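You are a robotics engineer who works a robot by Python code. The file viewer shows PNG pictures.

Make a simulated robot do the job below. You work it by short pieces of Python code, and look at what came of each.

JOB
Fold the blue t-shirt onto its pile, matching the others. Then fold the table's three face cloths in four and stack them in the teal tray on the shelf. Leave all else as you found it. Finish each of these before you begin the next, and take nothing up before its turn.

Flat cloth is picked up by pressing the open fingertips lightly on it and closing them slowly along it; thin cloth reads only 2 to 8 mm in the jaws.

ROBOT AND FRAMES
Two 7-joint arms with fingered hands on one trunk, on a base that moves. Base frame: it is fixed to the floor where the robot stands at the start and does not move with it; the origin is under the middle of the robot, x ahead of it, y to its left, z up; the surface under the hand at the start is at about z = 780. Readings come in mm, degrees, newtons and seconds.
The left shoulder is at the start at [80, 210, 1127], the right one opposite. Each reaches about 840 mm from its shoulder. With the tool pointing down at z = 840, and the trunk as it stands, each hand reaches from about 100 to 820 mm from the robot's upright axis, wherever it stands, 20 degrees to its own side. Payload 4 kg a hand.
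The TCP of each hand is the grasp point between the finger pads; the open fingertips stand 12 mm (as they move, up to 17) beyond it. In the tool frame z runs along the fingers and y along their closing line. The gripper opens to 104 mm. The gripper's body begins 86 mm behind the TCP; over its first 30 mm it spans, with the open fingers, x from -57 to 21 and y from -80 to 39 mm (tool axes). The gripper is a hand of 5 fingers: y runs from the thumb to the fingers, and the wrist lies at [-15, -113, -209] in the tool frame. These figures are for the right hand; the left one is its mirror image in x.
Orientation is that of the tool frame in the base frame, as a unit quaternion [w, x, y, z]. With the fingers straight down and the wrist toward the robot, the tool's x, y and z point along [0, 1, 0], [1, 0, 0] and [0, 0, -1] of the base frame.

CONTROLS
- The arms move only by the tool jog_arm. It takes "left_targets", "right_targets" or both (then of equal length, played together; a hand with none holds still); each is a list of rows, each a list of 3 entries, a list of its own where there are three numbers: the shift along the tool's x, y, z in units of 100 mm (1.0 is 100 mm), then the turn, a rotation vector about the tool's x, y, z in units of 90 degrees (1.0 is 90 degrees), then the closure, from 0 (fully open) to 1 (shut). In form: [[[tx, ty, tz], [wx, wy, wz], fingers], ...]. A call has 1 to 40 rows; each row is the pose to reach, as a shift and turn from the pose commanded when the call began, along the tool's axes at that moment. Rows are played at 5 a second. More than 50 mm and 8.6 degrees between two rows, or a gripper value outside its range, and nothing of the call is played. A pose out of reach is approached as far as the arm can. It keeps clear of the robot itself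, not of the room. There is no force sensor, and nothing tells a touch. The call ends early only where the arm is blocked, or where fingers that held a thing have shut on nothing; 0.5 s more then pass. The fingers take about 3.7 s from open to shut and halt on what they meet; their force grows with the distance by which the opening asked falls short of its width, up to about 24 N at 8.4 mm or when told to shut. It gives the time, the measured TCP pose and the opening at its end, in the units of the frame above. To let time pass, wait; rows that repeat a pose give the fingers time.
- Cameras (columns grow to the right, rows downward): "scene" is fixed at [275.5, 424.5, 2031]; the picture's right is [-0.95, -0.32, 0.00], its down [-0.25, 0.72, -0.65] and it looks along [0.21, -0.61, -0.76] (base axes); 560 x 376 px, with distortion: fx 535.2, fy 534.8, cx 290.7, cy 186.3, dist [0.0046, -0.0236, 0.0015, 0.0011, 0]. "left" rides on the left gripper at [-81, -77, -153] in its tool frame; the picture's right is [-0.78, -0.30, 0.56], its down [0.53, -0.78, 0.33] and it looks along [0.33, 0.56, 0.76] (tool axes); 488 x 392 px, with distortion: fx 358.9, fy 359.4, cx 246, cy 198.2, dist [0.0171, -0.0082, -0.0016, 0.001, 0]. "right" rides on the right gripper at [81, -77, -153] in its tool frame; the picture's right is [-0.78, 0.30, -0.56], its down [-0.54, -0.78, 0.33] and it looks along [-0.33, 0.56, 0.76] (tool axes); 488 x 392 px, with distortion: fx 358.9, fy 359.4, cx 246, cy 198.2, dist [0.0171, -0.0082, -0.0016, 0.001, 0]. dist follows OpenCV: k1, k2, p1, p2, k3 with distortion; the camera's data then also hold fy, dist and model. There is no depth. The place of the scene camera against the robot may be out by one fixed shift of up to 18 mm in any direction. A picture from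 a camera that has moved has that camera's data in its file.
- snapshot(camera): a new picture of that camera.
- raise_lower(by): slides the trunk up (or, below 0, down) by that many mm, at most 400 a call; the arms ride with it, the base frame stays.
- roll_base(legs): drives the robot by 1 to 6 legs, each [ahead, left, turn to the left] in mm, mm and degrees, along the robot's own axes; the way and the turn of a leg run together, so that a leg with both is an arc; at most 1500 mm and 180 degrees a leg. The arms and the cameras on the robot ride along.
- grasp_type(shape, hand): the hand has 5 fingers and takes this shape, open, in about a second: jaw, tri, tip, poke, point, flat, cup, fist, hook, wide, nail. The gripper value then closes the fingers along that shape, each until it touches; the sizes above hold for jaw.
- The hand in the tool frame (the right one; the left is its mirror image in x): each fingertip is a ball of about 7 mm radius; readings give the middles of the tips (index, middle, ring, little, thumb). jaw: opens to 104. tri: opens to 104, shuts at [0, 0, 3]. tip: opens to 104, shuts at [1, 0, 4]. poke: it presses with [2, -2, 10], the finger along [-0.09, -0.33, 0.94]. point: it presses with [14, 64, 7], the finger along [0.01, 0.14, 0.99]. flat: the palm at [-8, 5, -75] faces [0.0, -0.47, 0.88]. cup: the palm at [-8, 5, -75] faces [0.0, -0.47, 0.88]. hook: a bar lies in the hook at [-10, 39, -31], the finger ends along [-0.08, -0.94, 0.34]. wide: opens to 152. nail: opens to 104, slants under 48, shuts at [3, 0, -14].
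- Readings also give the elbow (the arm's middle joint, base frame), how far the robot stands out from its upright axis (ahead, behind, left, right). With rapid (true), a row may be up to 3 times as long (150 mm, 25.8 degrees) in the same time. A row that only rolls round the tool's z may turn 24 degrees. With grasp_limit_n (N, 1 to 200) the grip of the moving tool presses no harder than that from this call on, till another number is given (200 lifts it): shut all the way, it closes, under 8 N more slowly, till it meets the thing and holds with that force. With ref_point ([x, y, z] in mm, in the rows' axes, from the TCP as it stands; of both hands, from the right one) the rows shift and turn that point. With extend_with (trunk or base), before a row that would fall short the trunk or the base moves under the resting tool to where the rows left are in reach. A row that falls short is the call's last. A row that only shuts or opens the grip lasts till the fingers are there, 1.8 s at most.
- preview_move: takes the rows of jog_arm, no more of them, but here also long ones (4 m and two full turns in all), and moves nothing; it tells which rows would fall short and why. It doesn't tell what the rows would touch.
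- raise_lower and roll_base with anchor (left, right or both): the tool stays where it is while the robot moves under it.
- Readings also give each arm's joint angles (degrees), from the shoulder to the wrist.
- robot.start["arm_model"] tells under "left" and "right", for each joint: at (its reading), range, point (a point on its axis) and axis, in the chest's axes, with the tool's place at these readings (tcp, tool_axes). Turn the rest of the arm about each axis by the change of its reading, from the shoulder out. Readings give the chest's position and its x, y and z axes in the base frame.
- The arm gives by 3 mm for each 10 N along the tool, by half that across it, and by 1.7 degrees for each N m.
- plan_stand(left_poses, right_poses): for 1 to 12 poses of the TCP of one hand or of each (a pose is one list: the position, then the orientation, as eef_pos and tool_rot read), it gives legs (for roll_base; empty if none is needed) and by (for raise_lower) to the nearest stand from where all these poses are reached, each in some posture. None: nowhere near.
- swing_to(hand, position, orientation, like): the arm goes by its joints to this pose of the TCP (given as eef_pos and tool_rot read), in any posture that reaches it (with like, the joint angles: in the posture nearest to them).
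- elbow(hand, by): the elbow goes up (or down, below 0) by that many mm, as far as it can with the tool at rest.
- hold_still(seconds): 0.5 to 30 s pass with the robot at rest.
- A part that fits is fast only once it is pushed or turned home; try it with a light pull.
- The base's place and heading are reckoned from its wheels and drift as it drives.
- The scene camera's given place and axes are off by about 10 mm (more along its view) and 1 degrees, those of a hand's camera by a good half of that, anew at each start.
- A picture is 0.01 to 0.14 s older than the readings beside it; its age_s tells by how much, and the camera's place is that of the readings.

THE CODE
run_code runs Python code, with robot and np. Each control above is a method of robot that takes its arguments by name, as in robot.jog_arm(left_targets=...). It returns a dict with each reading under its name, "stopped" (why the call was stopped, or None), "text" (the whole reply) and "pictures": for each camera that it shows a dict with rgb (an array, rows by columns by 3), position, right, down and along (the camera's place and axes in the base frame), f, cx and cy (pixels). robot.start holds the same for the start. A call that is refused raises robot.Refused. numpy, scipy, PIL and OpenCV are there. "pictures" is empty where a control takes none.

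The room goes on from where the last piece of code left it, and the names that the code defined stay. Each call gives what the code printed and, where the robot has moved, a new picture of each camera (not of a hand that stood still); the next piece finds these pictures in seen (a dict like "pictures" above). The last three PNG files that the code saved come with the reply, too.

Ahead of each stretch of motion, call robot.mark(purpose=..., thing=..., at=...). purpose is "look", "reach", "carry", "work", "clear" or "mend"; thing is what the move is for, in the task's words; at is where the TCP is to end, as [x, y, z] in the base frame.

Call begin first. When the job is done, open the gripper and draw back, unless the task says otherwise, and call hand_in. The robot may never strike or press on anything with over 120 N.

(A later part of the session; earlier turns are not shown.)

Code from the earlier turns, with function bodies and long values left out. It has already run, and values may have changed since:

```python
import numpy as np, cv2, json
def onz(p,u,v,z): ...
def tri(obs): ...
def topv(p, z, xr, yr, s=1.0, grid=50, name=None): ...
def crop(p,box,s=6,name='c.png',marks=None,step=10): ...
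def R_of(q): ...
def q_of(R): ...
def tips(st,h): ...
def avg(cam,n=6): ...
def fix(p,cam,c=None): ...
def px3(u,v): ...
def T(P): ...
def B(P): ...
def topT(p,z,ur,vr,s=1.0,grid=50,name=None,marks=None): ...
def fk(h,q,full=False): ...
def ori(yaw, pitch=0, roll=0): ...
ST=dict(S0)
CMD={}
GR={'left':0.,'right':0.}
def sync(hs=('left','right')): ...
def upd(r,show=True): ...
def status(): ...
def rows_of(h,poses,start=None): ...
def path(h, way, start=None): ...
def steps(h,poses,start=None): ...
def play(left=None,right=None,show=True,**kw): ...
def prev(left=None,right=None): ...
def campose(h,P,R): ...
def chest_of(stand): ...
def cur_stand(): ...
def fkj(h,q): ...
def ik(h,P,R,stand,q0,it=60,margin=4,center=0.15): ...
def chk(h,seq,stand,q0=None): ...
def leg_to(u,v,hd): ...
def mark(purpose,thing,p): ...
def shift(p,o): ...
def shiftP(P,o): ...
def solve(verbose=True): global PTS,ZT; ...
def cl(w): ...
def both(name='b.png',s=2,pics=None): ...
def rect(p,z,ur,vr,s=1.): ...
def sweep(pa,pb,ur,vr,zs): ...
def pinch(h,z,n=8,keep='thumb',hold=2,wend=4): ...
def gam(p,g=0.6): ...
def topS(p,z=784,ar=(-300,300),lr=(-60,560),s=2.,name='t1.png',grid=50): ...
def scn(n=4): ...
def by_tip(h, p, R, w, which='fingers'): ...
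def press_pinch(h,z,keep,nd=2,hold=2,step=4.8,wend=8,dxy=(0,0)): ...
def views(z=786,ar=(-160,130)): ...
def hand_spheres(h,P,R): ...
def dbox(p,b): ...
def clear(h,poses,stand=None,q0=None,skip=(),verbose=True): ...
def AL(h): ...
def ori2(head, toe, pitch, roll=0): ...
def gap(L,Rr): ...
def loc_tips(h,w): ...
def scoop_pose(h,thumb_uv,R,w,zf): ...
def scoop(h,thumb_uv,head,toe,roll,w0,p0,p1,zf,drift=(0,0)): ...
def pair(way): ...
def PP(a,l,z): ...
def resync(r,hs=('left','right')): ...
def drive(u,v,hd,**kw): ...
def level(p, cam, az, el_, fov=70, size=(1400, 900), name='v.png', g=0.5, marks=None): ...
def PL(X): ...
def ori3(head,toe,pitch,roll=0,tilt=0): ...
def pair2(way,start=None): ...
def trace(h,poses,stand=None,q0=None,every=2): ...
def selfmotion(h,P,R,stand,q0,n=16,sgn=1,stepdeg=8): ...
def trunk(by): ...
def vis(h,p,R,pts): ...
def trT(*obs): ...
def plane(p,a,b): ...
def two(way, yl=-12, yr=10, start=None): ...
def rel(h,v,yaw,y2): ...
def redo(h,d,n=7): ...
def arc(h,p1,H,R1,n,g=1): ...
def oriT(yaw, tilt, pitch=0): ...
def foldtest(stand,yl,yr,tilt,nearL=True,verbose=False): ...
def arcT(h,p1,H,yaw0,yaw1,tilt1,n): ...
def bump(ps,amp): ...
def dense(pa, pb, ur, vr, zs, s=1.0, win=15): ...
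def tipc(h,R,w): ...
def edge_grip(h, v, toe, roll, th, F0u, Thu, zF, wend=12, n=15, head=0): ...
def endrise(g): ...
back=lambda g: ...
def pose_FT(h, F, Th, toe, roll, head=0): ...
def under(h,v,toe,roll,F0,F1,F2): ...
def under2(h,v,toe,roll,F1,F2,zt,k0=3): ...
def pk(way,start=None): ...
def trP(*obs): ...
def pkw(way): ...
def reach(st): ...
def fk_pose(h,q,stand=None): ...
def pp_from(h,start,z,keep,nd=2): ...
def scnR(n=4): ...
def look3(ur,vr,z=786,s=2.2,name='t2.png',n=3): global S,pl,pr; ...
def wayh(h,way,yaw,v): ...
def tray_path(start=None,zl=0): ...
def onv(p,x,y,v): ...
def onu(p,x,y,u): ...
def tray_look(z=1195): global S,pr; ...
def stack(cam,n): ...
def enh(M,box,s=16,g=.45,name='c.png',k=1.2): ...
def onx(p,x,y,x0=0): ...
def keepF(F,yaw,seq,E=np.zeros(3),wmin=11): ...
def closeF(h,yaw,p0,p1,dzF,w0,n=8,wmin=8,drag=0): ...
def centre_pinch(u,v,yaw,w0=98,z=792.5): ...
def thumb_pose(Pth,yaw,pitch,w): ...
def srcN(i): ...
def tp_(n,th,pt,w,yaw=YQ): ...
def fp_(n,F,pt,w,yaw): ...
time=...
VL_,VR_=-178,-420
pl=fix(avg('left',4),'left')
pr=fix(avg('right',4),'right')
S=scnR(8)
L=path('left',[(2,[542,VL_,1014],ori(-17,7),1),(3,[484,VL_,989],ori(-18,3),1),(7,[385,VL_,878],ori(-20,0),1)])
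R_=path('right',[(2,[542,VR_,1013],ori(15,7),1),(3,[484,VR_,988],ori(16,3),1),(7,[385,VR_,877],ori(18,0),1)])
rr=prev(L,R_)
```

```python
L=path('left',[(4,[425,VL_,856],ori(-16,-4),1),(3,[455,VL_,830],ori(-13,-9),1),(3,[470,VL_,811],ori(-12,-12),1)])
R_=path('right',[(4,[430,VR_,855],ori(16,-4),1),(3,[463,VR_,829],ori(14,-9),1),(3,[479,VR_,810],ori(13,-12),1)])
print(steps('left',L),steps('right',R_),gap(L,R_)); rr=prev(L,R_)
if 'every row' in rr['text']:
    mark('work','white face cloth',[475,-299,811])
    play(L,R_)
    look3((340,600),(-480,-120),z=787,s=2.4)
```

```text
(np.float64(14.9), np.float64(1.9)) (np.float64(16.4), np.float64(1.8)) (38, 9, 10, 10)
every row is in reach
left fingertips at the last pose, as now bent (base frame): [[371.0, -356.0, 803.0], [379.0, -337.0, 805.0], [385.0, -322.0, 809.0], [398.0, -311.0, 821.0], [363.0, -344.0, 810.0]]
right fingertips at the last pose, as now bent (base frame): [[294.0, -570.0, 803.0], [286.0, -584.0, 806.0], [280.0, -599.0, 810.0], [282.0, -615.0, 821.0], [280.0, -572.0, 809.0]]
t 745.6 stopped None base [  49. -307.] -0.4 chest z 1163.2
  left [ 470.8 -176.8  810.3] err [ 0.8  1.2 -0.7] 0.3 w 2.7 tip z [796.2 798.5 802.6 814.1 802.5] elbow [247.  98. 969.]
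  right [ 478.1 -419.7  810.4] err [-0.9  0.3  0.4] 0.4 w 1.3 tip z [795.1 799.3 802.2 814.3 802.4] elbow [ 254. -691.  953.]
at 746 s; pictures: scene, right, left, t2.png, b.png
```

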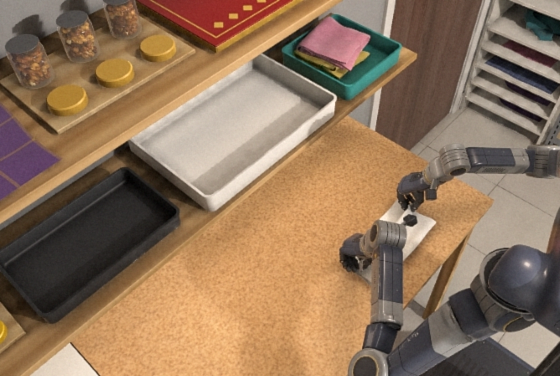

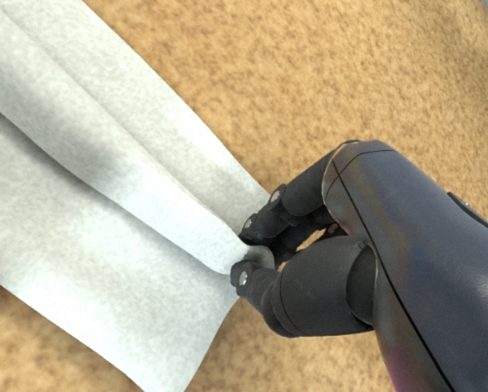

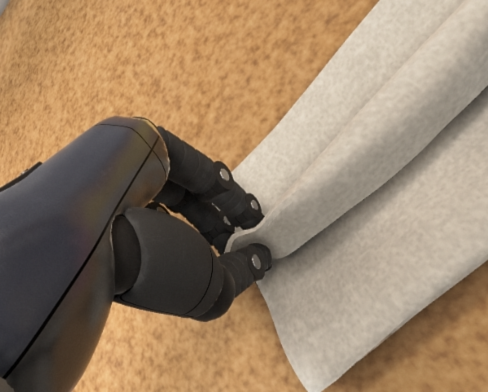

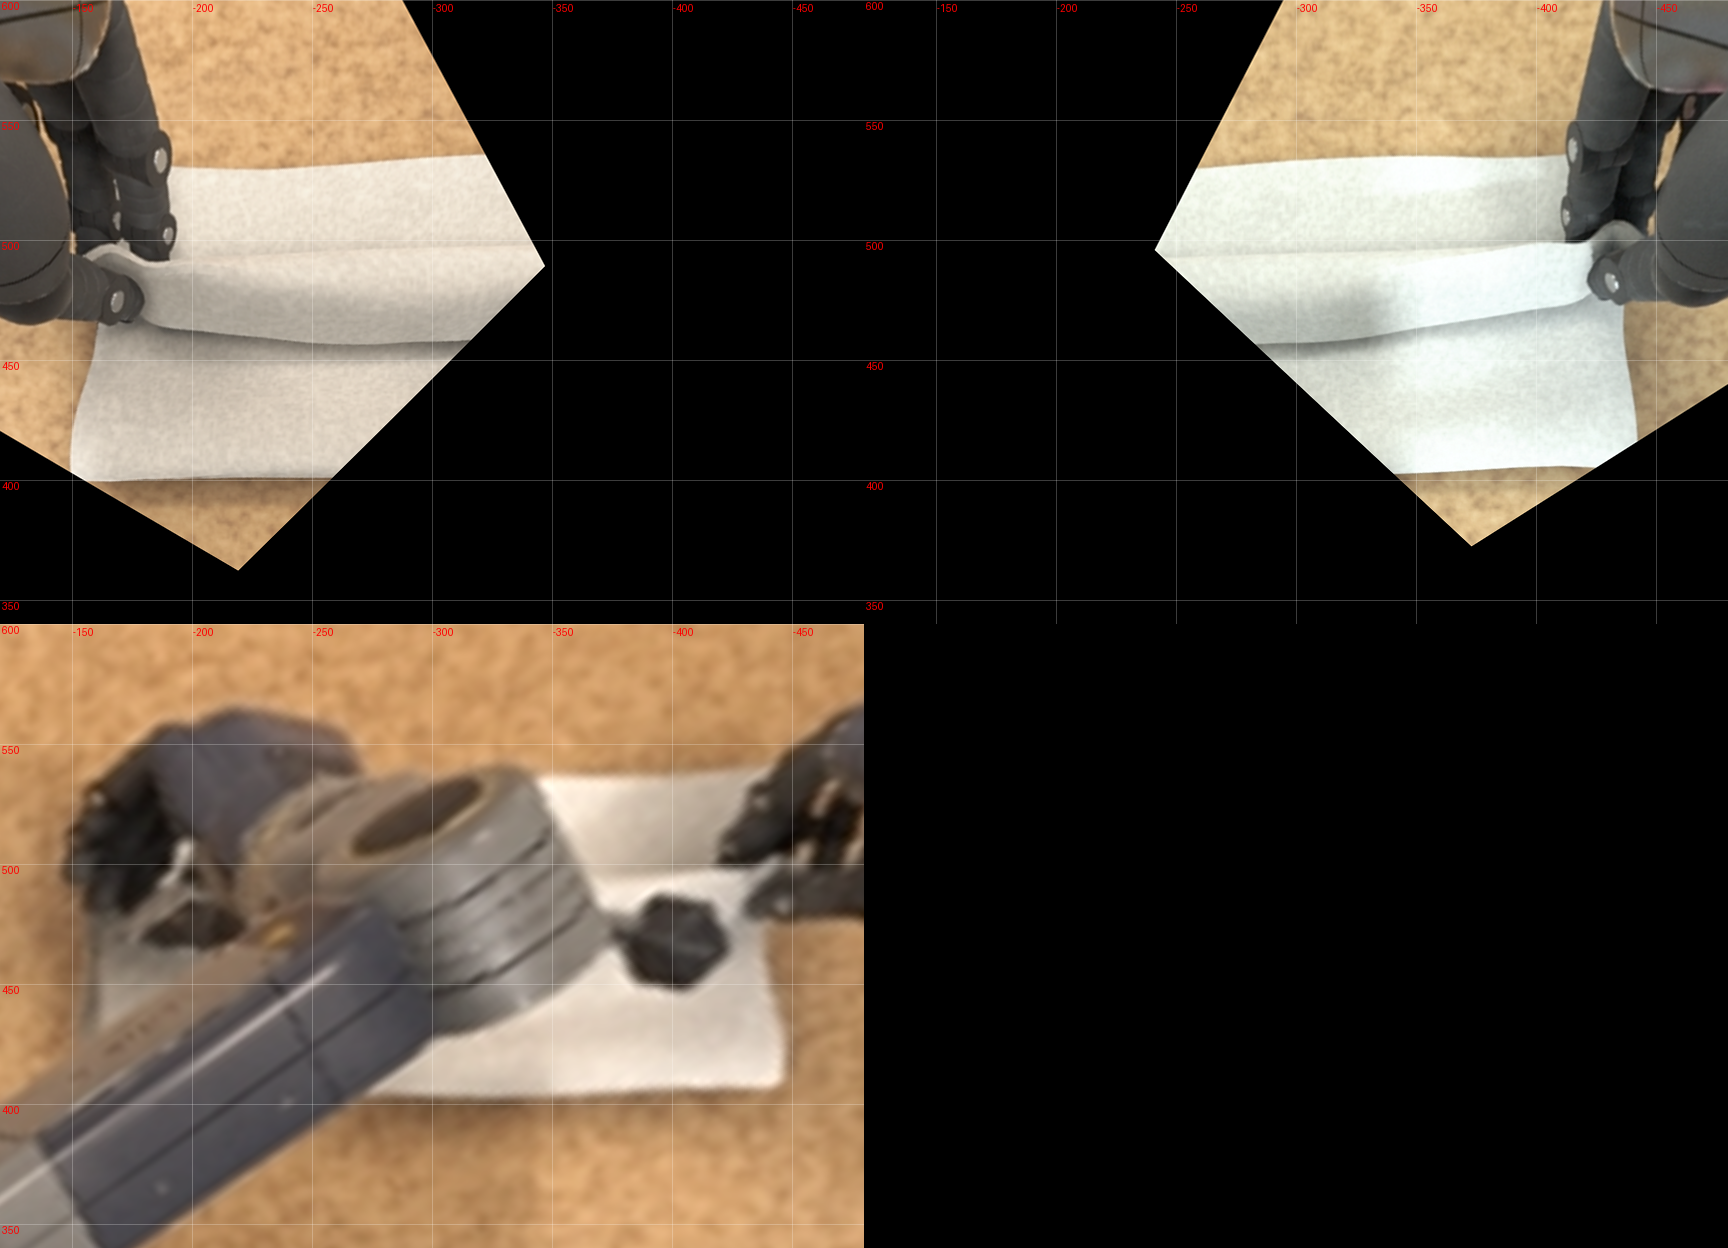

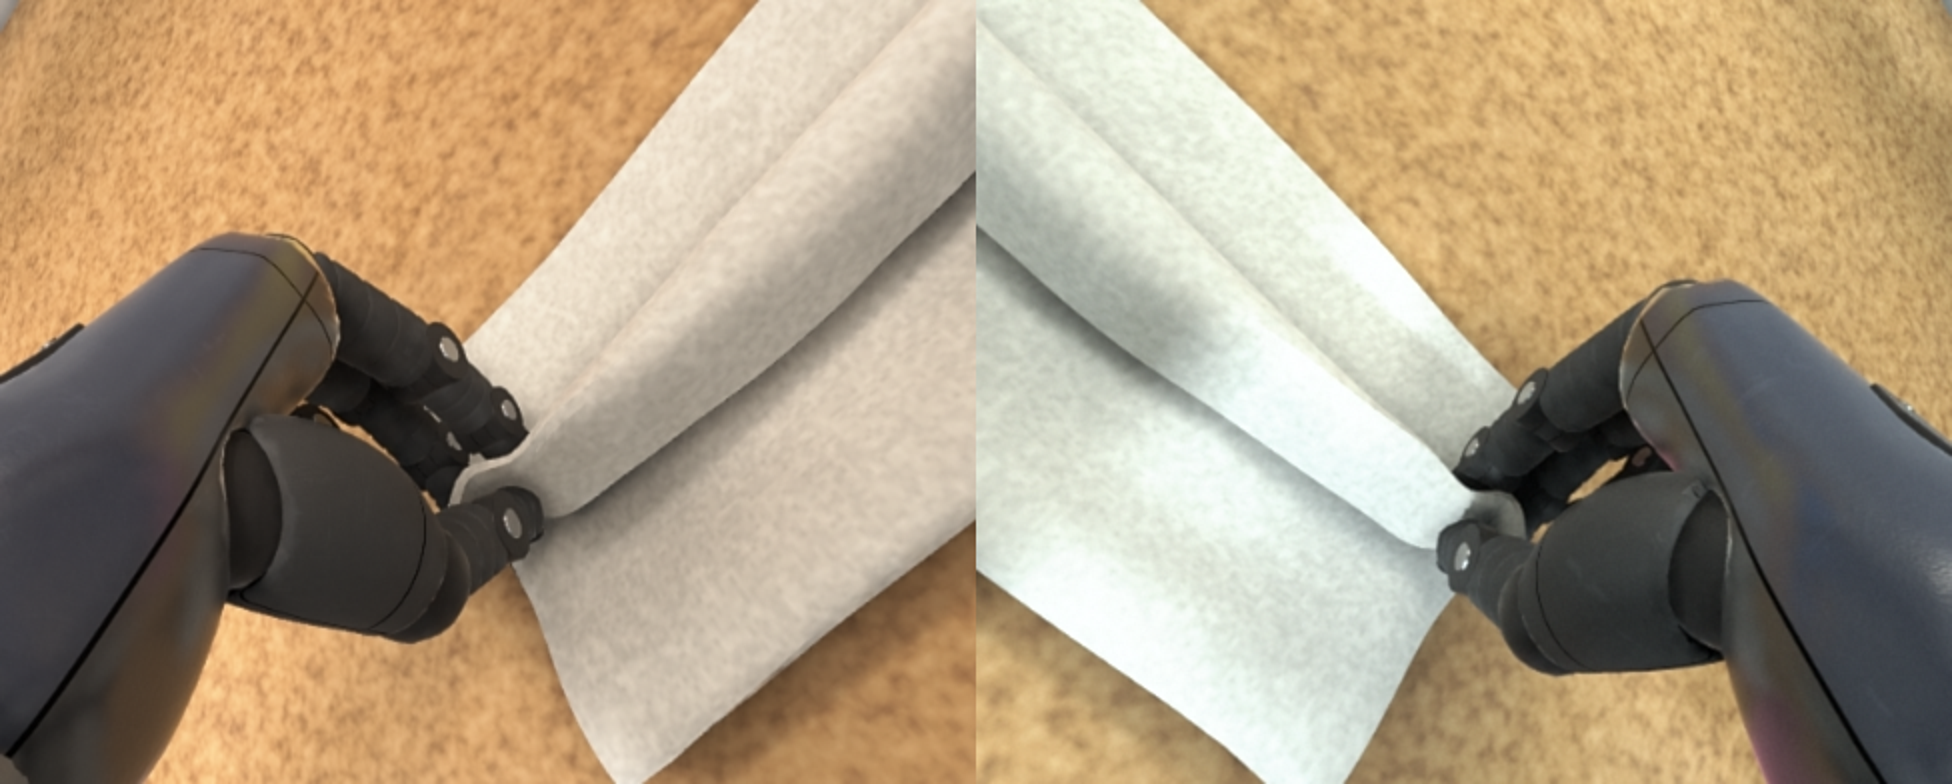

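```python
def tq(n,th,yaw,pt,w): return (n,thumb_pose(th,yaw,pt,w),ori(yaw,pt),cl(w))
thl=np.array([461.5,-176.5,809]); thr=np.array([470.5,-422,808.5])
L=path('left',[tq(3,thl,-12,-4,16),tq(6,thl+[3,0,0],-12,14,50),tq(4,thl+[30,0,1],-12,14,54),tq(3,thl+[38,3,36],-14,8,54)])
R_=path('right',[tq(3,thr,13,-4,16),tq(6,thr+[3,0,0],13,14,50),tq(4,thr+[30,0,1],13,14,54),tq(3,thr+[38,-3,36],15,8,54)])
print(steps('left',L),steps('right',R_),gap(L,R_)); rr=prev(L,R_)
if 'every row' in rr['text']:
    mark('clear','white face cloth',[530,-299,850])
    play(L,R_)
    look3((360,620),(-480,-120),z=789,s=2.4)
```

```text
(np.float64(15.4), np.float64(3.0)) (np.float64(15.4), np.float64(3.0)) (41, 0, 10, 10)
every row is in reach
left fingertips at the last pose, as now bent (base frame): [[428.0, -383.0, 848.0], [436.0, -365.0, 848.0], [442.0, -349.0, 852.0], [452.0, -336.0, 864.0], [420.0, -370.0, 850.0]]
right fingertips at the last pose, as now bent (base frame): [[354.0, -590.0, 849.0], [346.0, -604.0, 850.0], [339.0, -620.0, 852.0], [338.0, -635.0, 864.0], [339.0, -592.0, 851.0]]
t 749.4 stopped None base [  49. -307.] -0.4 chest z 1162.6
  left [ 532.5 -179.4  851.5] err [ 0.6  2.2 -0.7] 0.9 w 52.8 tip z [845.4 845.3 849.6 861.6 836.2] elbow [229. 110. 971.]
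  right [ 540.2 -416.5  851.9] err [-0.5 -0.1  0.2] 0.1 w 52.8 tip z [845.3 844.8 850.7 861.9 837.4] elbow [ 241. -703.  955.]
at 749 s; pictures: scene, right, left, t2.png, b.png
```

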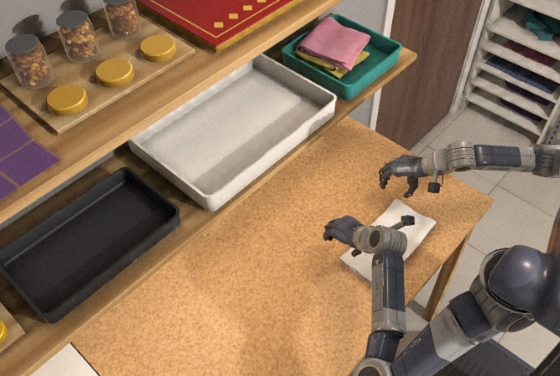

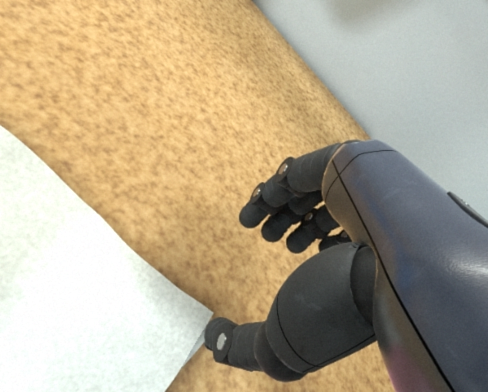

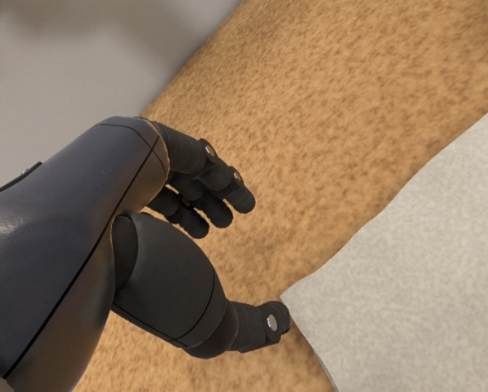

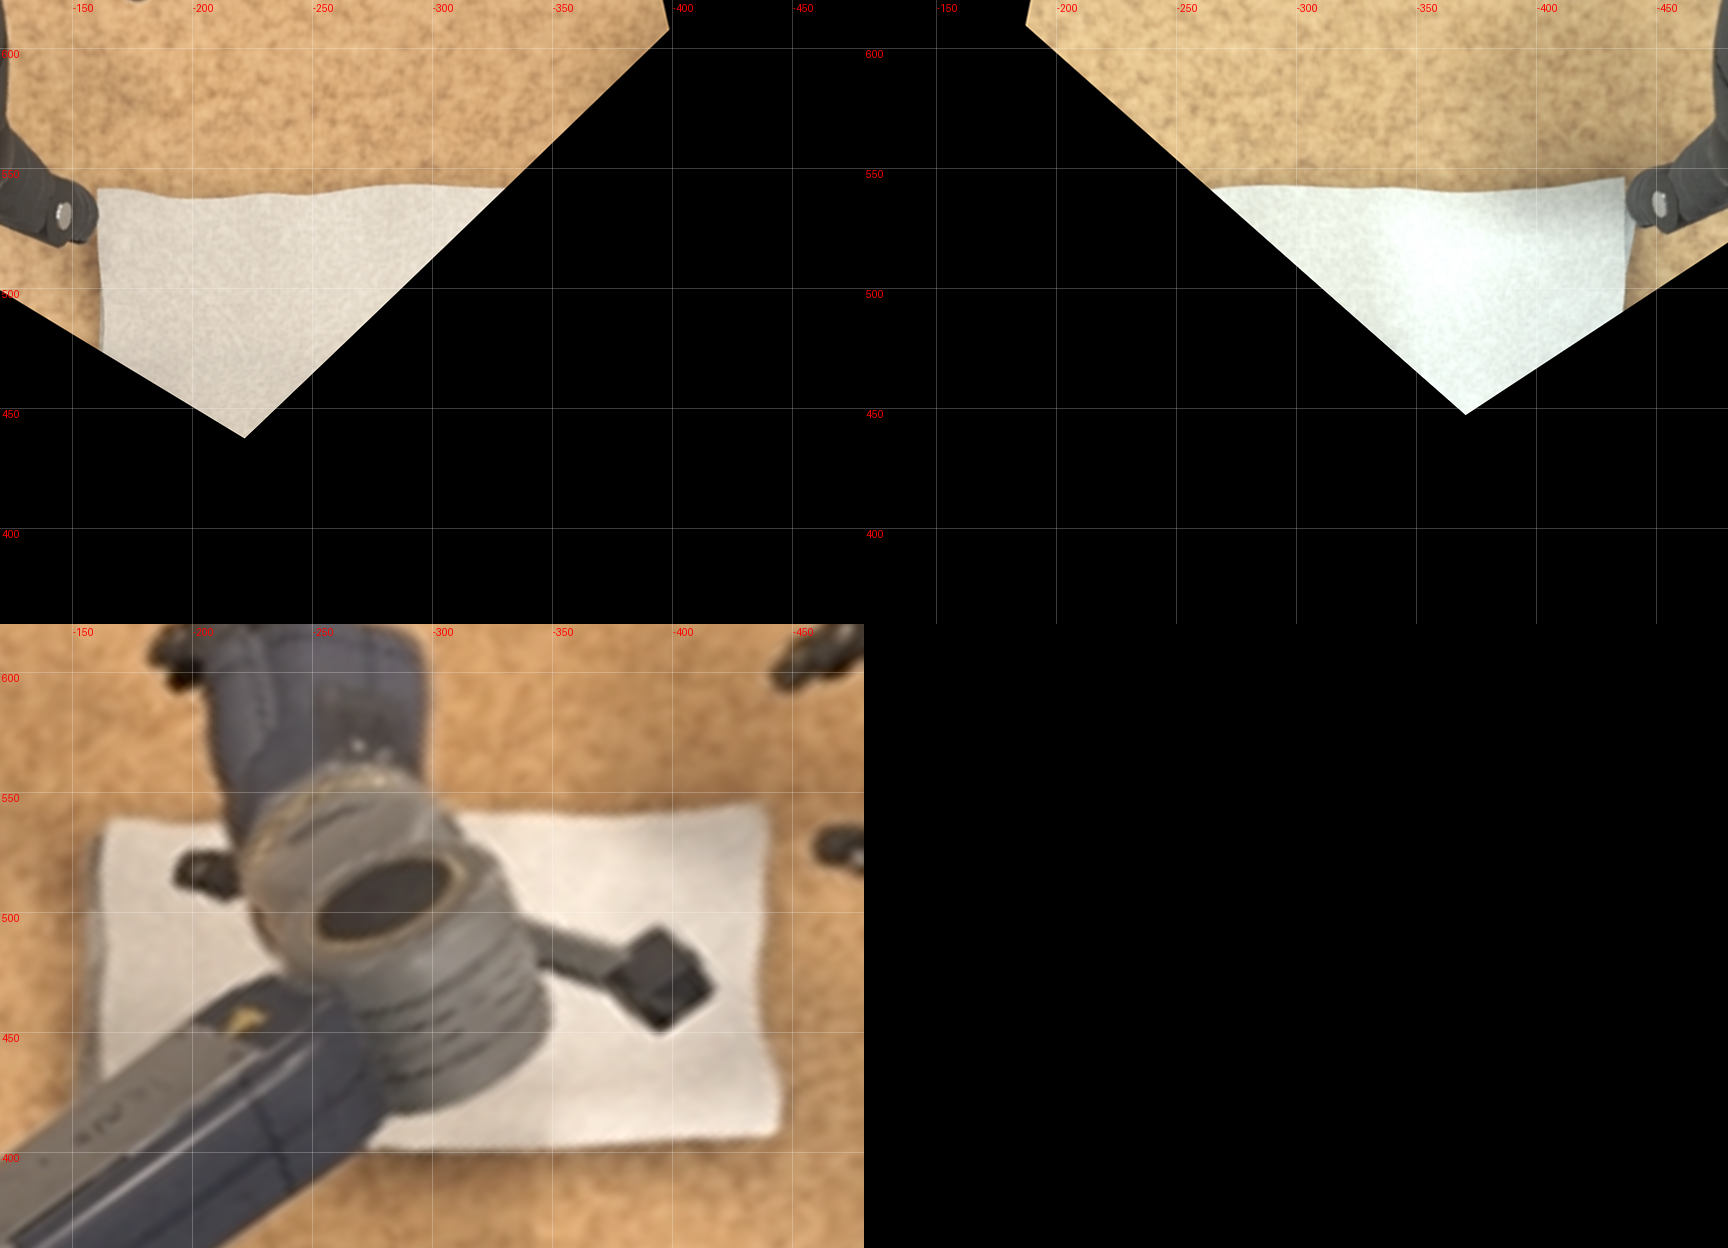

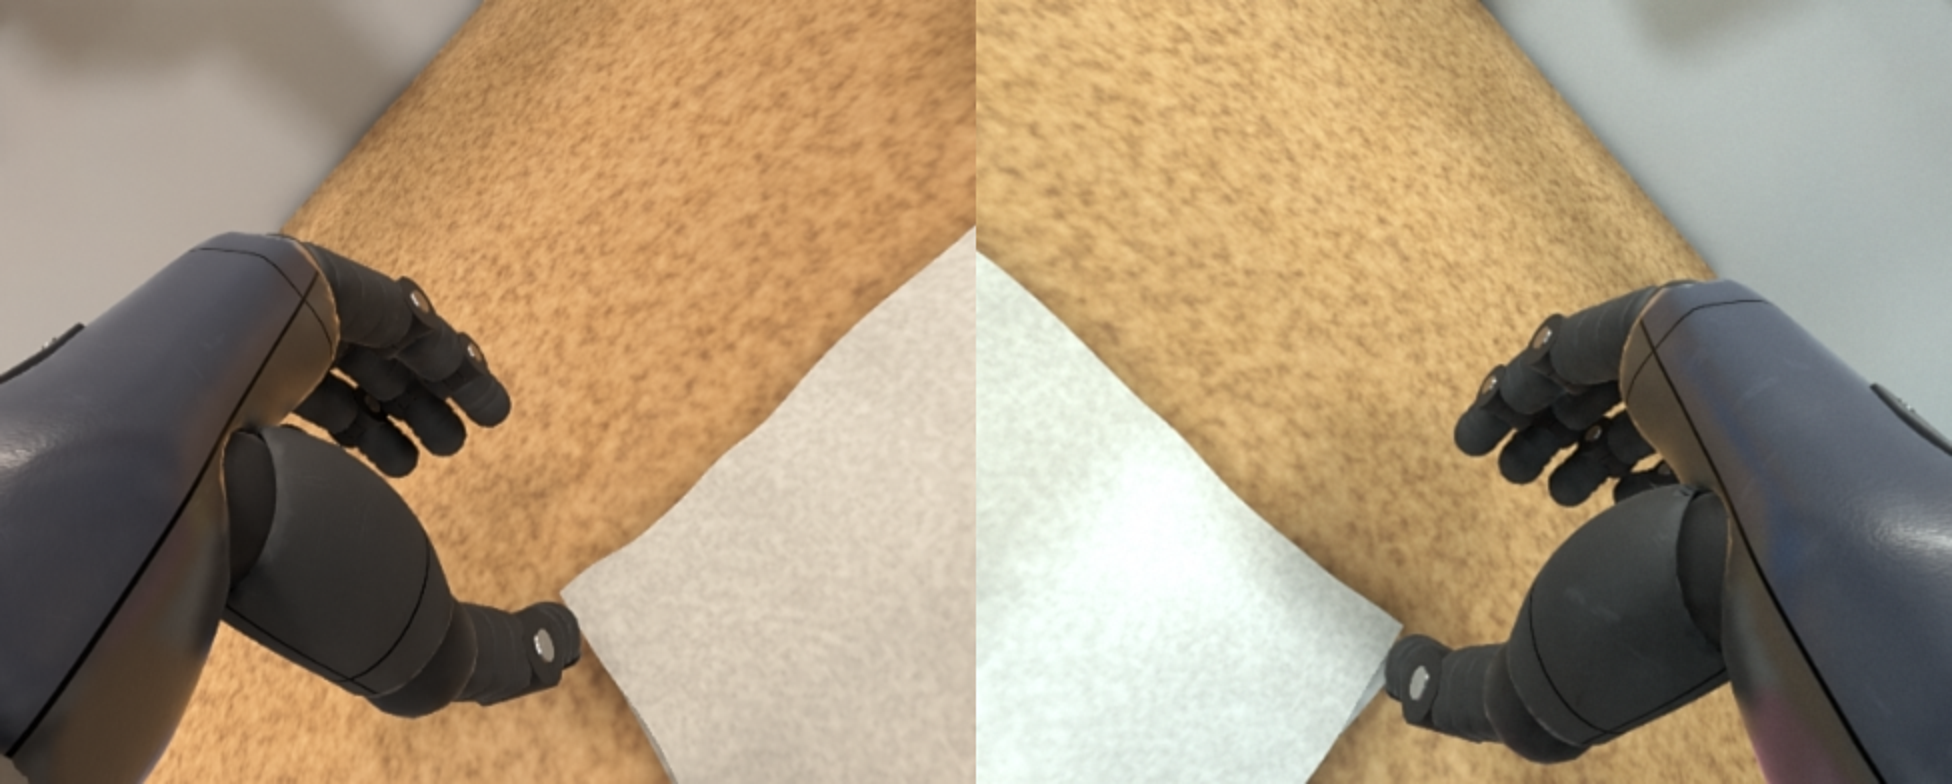

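```python
print(status())
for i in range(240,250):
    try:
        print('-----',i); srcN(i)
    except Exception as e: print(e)
```

```text
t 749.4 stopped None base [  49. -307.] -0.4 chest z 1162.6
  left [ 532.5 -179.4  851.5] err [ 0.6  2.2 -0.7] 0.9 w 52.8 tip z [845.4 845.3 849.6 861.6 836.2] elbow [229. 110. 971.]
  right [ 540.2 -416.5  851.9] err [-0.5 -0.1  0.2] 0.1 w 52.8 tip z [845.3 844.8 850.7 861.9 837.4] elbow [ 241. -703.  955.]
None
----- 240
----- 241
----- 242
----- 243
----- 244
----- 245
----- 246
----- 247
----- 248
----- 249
at 749 s; pictures: none, as the robot has not moved
```

```python
import inspect
look3((360,620),(-490,-110),z=788,s=2.3)
```

```text
at 749 s; pictures: t2.png, b.png
```

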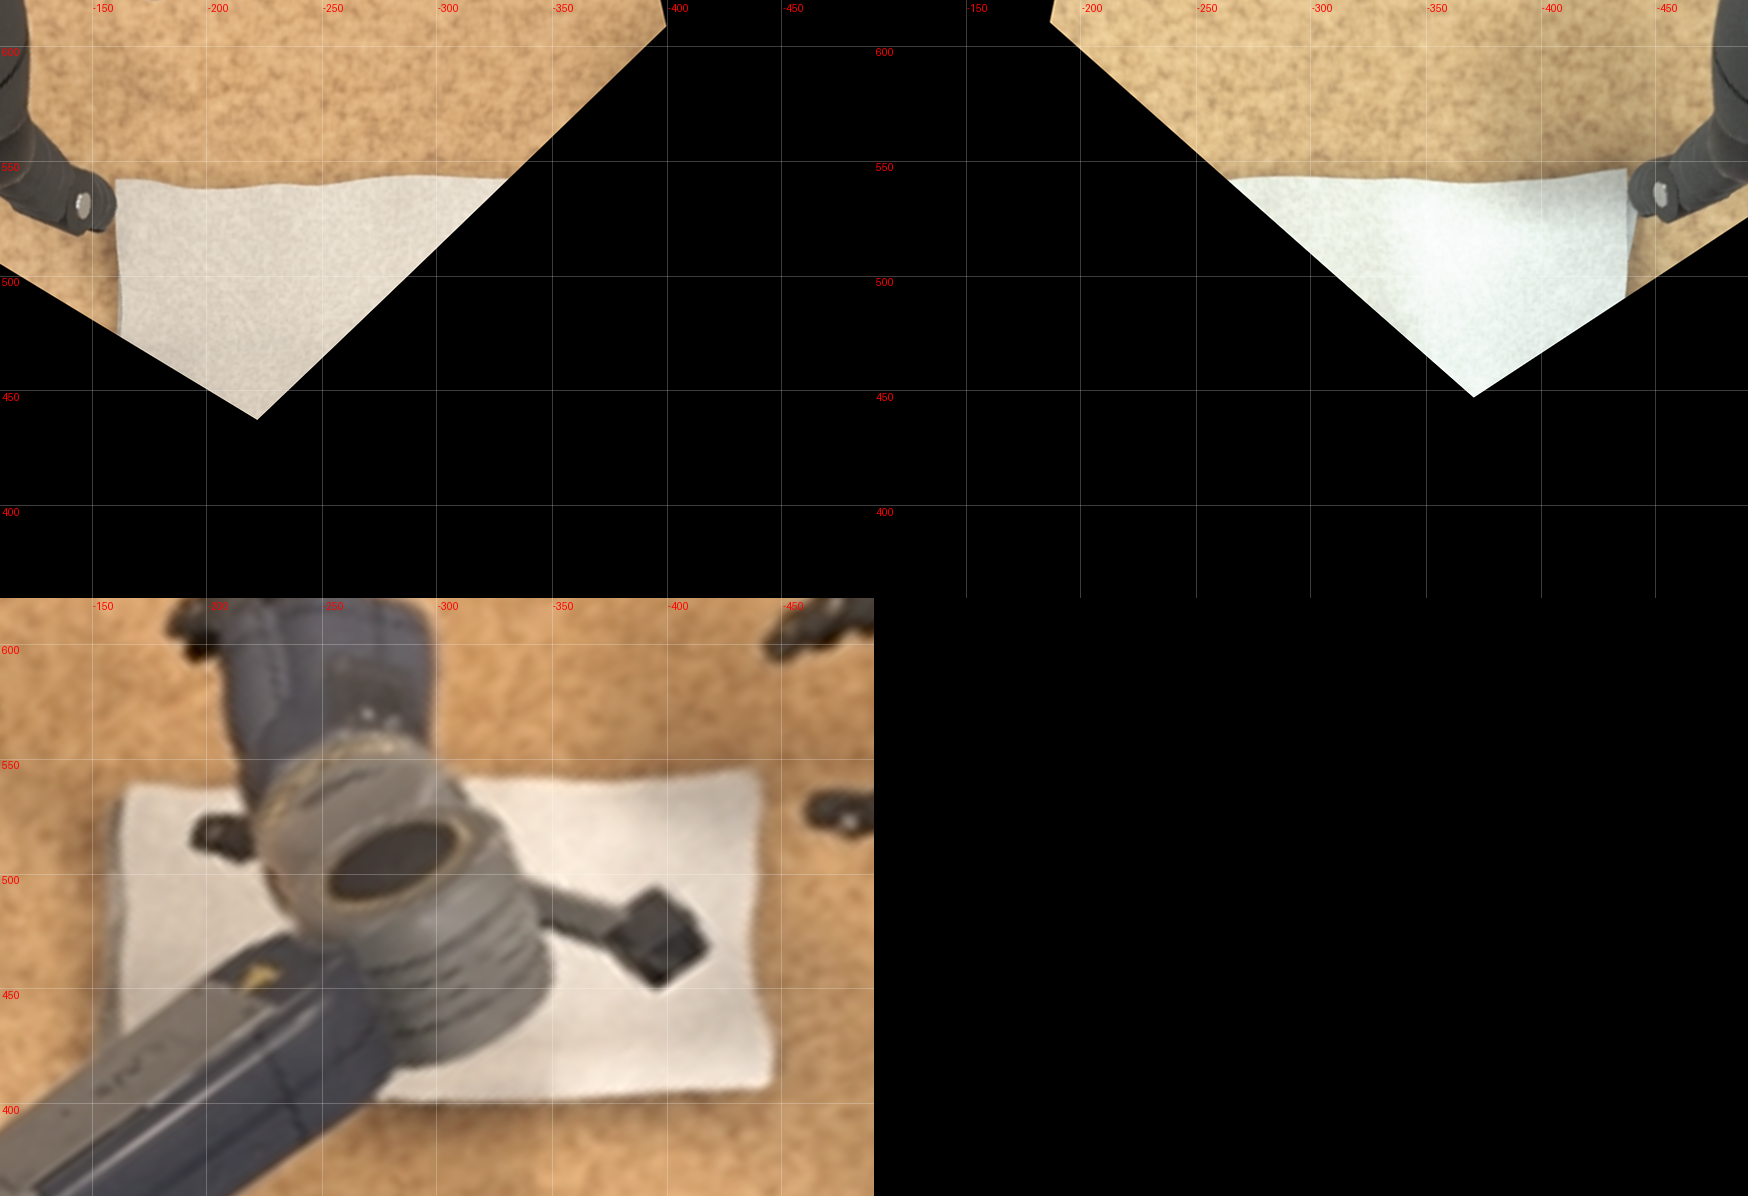

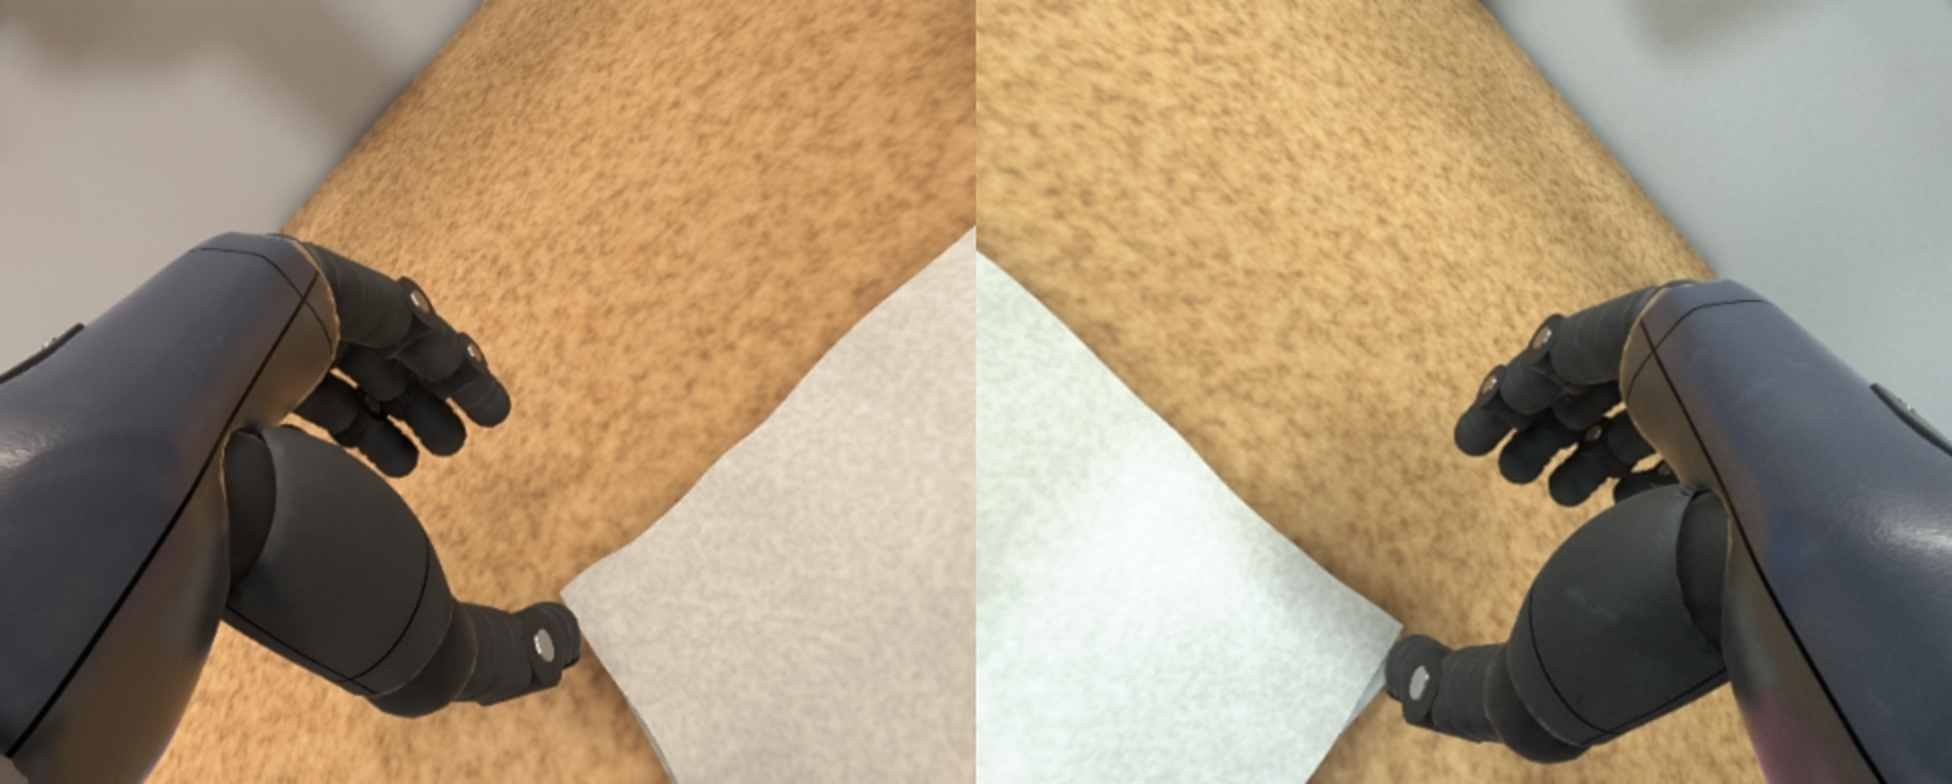

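```python
def campix(h,P,R,X):
    s=1 if h=='right' else -1
    c=P+R@np.array([81*s,-77,-153]); rt=R@np.array([-0.78,0.30*s,-0.56*s]); dn=R@np.array([-0.535*s,-0.78,0.33]); al=R@np.array([-0.33*s,0.56,0.76])
    d=B(X)-c; return (round(246+359*(d@rt)/(d@al)),round(198+359*(d@dn)/(d@al)))
U,V,Y=470,-300.5,91.5
R_=path('right',[(9,[U+1,V-4,832],ori(Y,1.5),cl(60))])
print(steps('right',R_))
R_=path('right',[(4,[515,-385,850],ori(45,5),cl(57)),(6,[U+1,V-3,830],ori(Y,1.5),cl(60))])
sv=(CMD['right'],GR['right']); CMD['right']=R_[-1][:2]; GR['right']=R_[-1][2]
cp=centre_pinch(U,V,Y,w0=60,z=792.5); CMD['right'],GR['right']=sv
R_=R_+cp[1:]
R_=R_+path('right',[(5,[U,V,842],ori(Y,3),1)],start=R_[-1])
for pos,yw in [((400,-90,905),-45),((400,-90,905),-22),((420,-70,905),-45),((440,-60,905),-55)]:
    L=path('left',[(7,pos,ori(yw,4),cl(50))])
    print(pos,yw,steps('left',L),gap(L,R_),[campix('left',*L[-1][:2],X) for X in [(403,V,830),(541,V,830),(403,V+90,785),(403,V-90,785)]]); clear('left',L)
print(steps('right',R_)); clear('right',R_)
```

```text
(np.float64(22.1), np.float64(8.5))
(400, -90, 905) -45 (np.float64(36.0), np.float64(4.5)) (91, 0, 10, 10) [(395, 34), (262, 53), (380, 161), (436, -11)]
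left ik err 0.2 {} q [  93.   91. -107.  128.   90.  -36.  -14.]
(400, -90, 905) -22 (np.float64(36.0), np.float64(1.3)) (84, 0, 10, 10) [(521, 34), (357, 6), (439, 177), (611, -24)]
left ik err 0.2 {} q [  92.   89. -109.  137.   50.  -42.   39.]
(420, -70, 905) -45 (np.float64(35.4), np.float64(4.5)) (92, 0, 10, 10) [(429, 8), (284, 35), (411, 141), (466, -34)]
left ik err 0.2 {} q [  93.   85. -102.  122.   93.  -43.  -21.]
(440, -60, 905) -55 (np.float64(34.3), np.float64(5.9)) (96, 0, 10, 10) [(404, 1), (265, 46), (408, 126), (425, -32)]
left ik err 0.1 {} q [ 90.  72. -92. 113.  96. -61. -37.]
(np.float64(21.2), np.float64(7.8))
right ik err 0.0 {'table': (22, 14, 0)} q [ 32.  52. -77.  91.  79. -70. -43.]
at 749 s; pictures: none, as the robot has not moved
```

```python
L=path('left',[(8,(395,-105,900),ori(-42,16),cl(53))])
print(steps('left',L),gap(L,R_),[campix('left',*L[-1][:2],X) for X in [(403,V,830),(541,V,830),(403,V+90,785),(403,V-90,785)]]); clear('left',L)
rr=prev(L,R_)
if 'every row' in rr['text']:
    mark('reach','white face cloth',[U,V,792.5])
    play(L,R_[:15])
    mark('work','white face cloth',[U,V,842])
    play(right=R_[15:])
    look3((350,610),(-490,-110),z=790,s=2.3)
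```

```text
(np.float64(30.1), np.float64(3.6)) (89, 33, 0, 2) [(416, 79), (290, 95), (394, 205), (469, 40)]
left ik err 0.3 {} q [  90.  105. -129.  131.   58.    2.   17.]
every row is in reach
left fingertips at the last pose, as now bent (base frame): [[334.0, -279.0, 904.0], [350.0, -272.0, 904.0], [364.0, -264.0, 908.0], [378.0, -256.0, 920.0], [312.0, -218.0, 886.0]]
right fingertips at the last pose, as now bent (base frame): [[325.0, -424.0, 840.0], [342.0, -430.0, 840.0], [357.0, -436.0, 844.0], [372.0, -440.0, 856.0], [307.0, -489.0, 837.0]]
t 752.9 stopped None base [  49. -307.] -0.4 chest z 1162.7
  left [ 394.3 -103.6  898.7] err [-0.7  1.4 -1.3] 0.6 w 52.8 tip z [897.  897.2 901.3 913.5 879. ] elbow [  69.  194. 1194.]
  right [ 469.4 -300.   796.4] err [-0.6  0.5  3.9] 0.3 w 60.3 tip z [786.2 786.4 789.9 801.9 785.6] elbow [ 334. -676. 1012.]
t 757.2 stopped None base [  49. -307.] -0.4 chest z 1163.3
  left [ 394.8 -103.5  898.7] err [-0.2  1.5 -1.3] 0.6 w 52.8 tip z [897.  897.2 901.3 913.5 879. ] elbow [  69.  194. 1195.]
  right [ 469.5 -300.3  842.5] err [-0.5  0.2  0.5] 0.3 w 8.8 tip z [831.6 832.8 835.3 847.4 833.6] elbow [ 336. -684. 1027.]
at 757 s; pictures: scene, right, left, t2.png, b.png
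```

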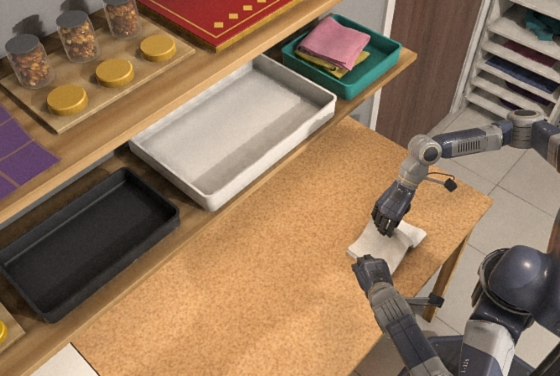

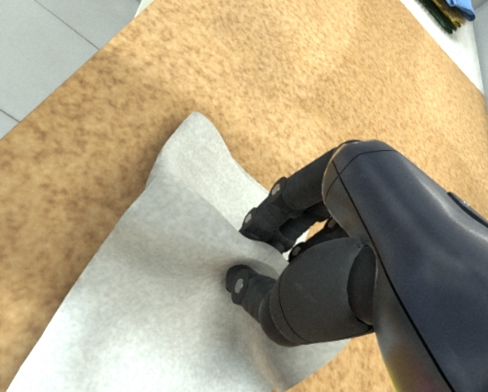

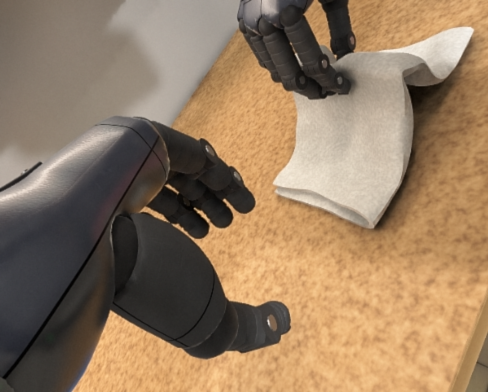

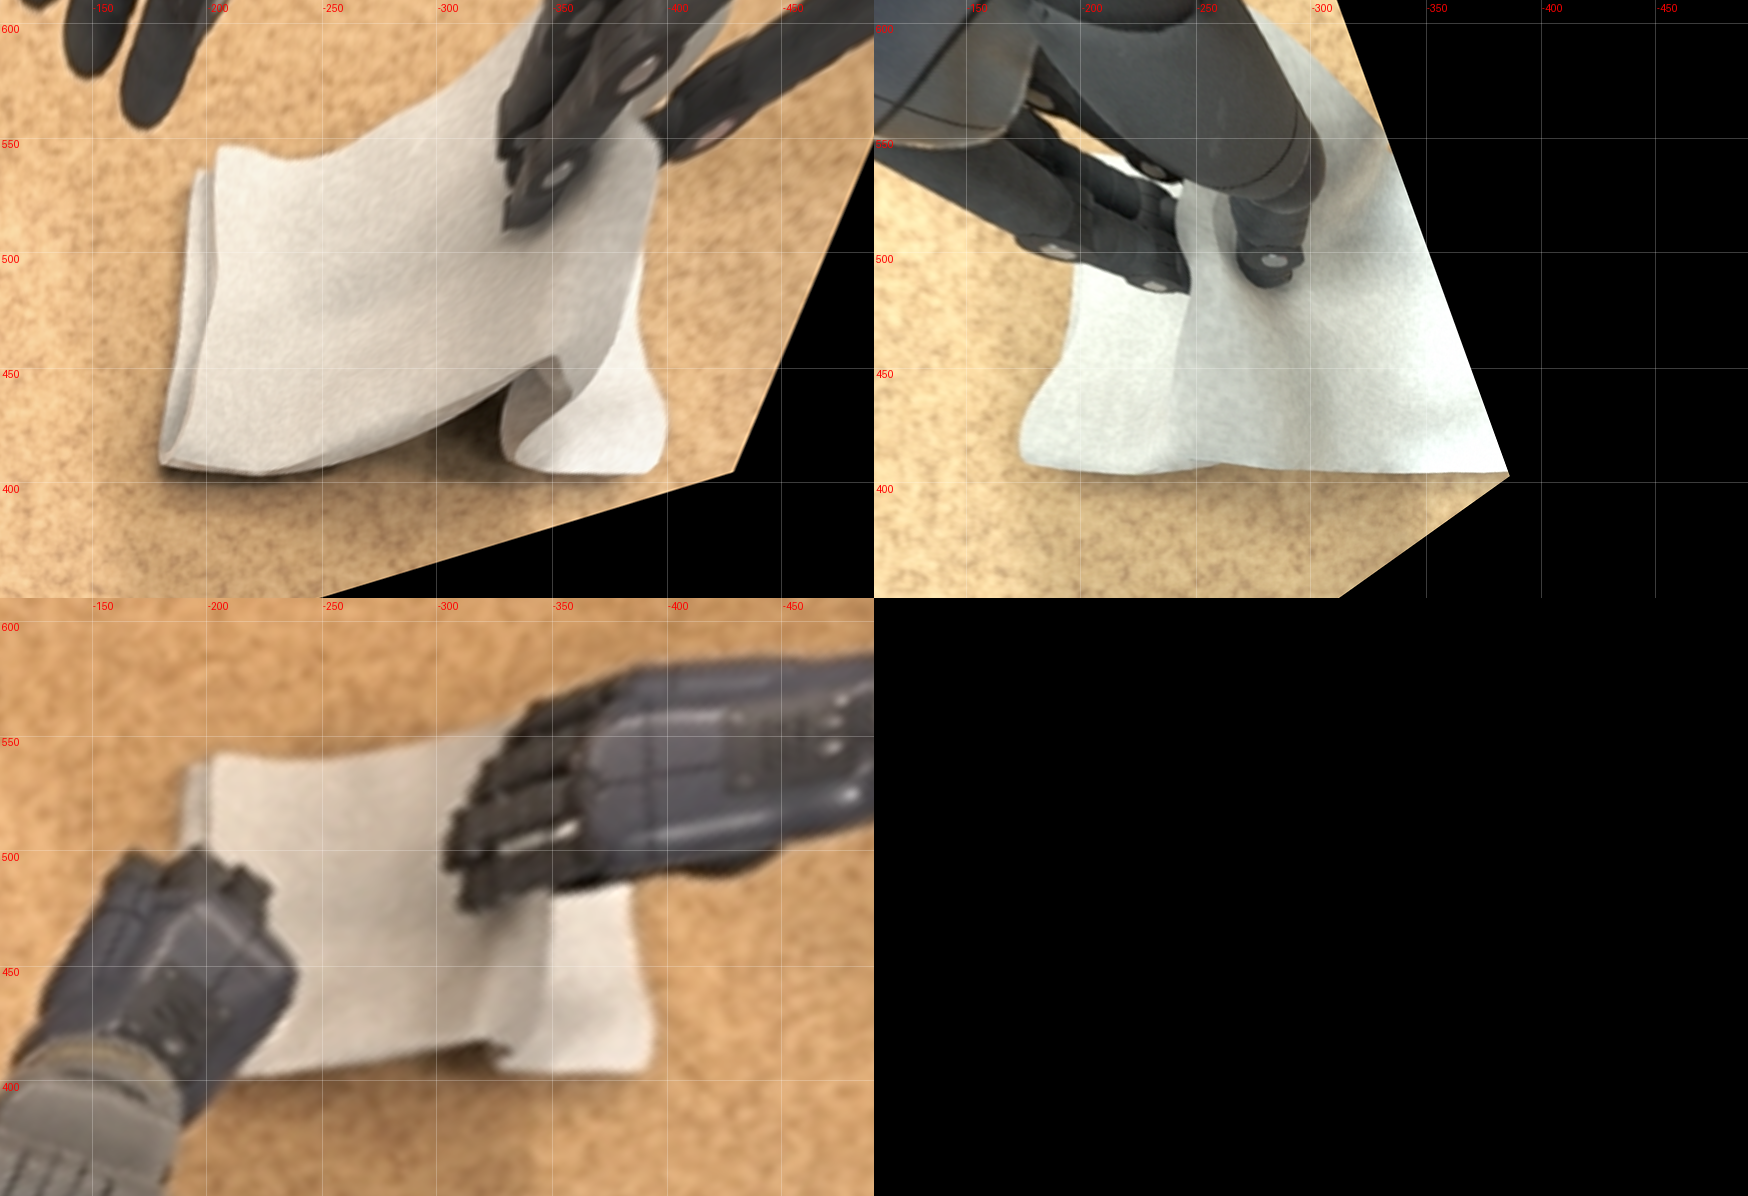

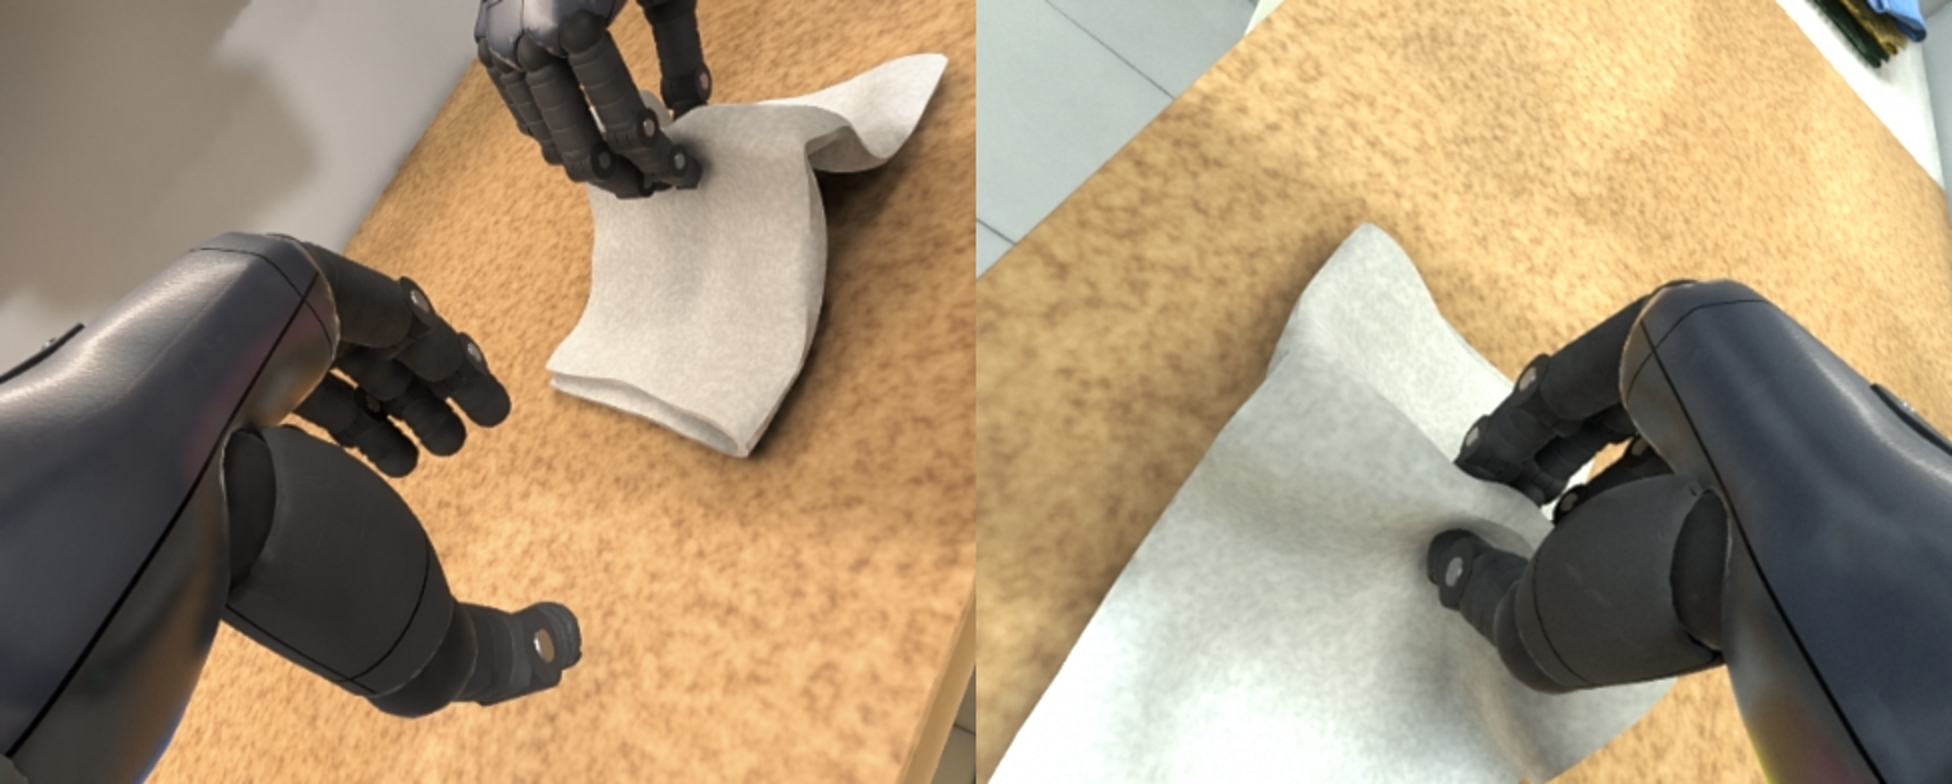

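```python
pl=fix(avg('left',12),'left'); pr=fix(avg('right',12),'right'); S=scnR(14)
crop(gam(pl,.7),(260,0,488,240),6,'d.png',step=20)
crop(gam(pr,.9),(0,90,400,392),4,'e.png',step=20)
crop(gam(S,.9),(335,195,440,290),12,'c.png')
print([T(np.array(x)).round(1) for x in ST['right_fingertips']])
```

```text
[array([-0.9, 14.7,  4.7]), array([-14.6,   8.3,   3.4]), array([-28.5,  -2.6,   0.6]), array([-43.3,  -6.7, -11.5]), array([ 2.3, -4.2,  1.6])]
at 757 s; pictures: d.png, e.png, c.png
```

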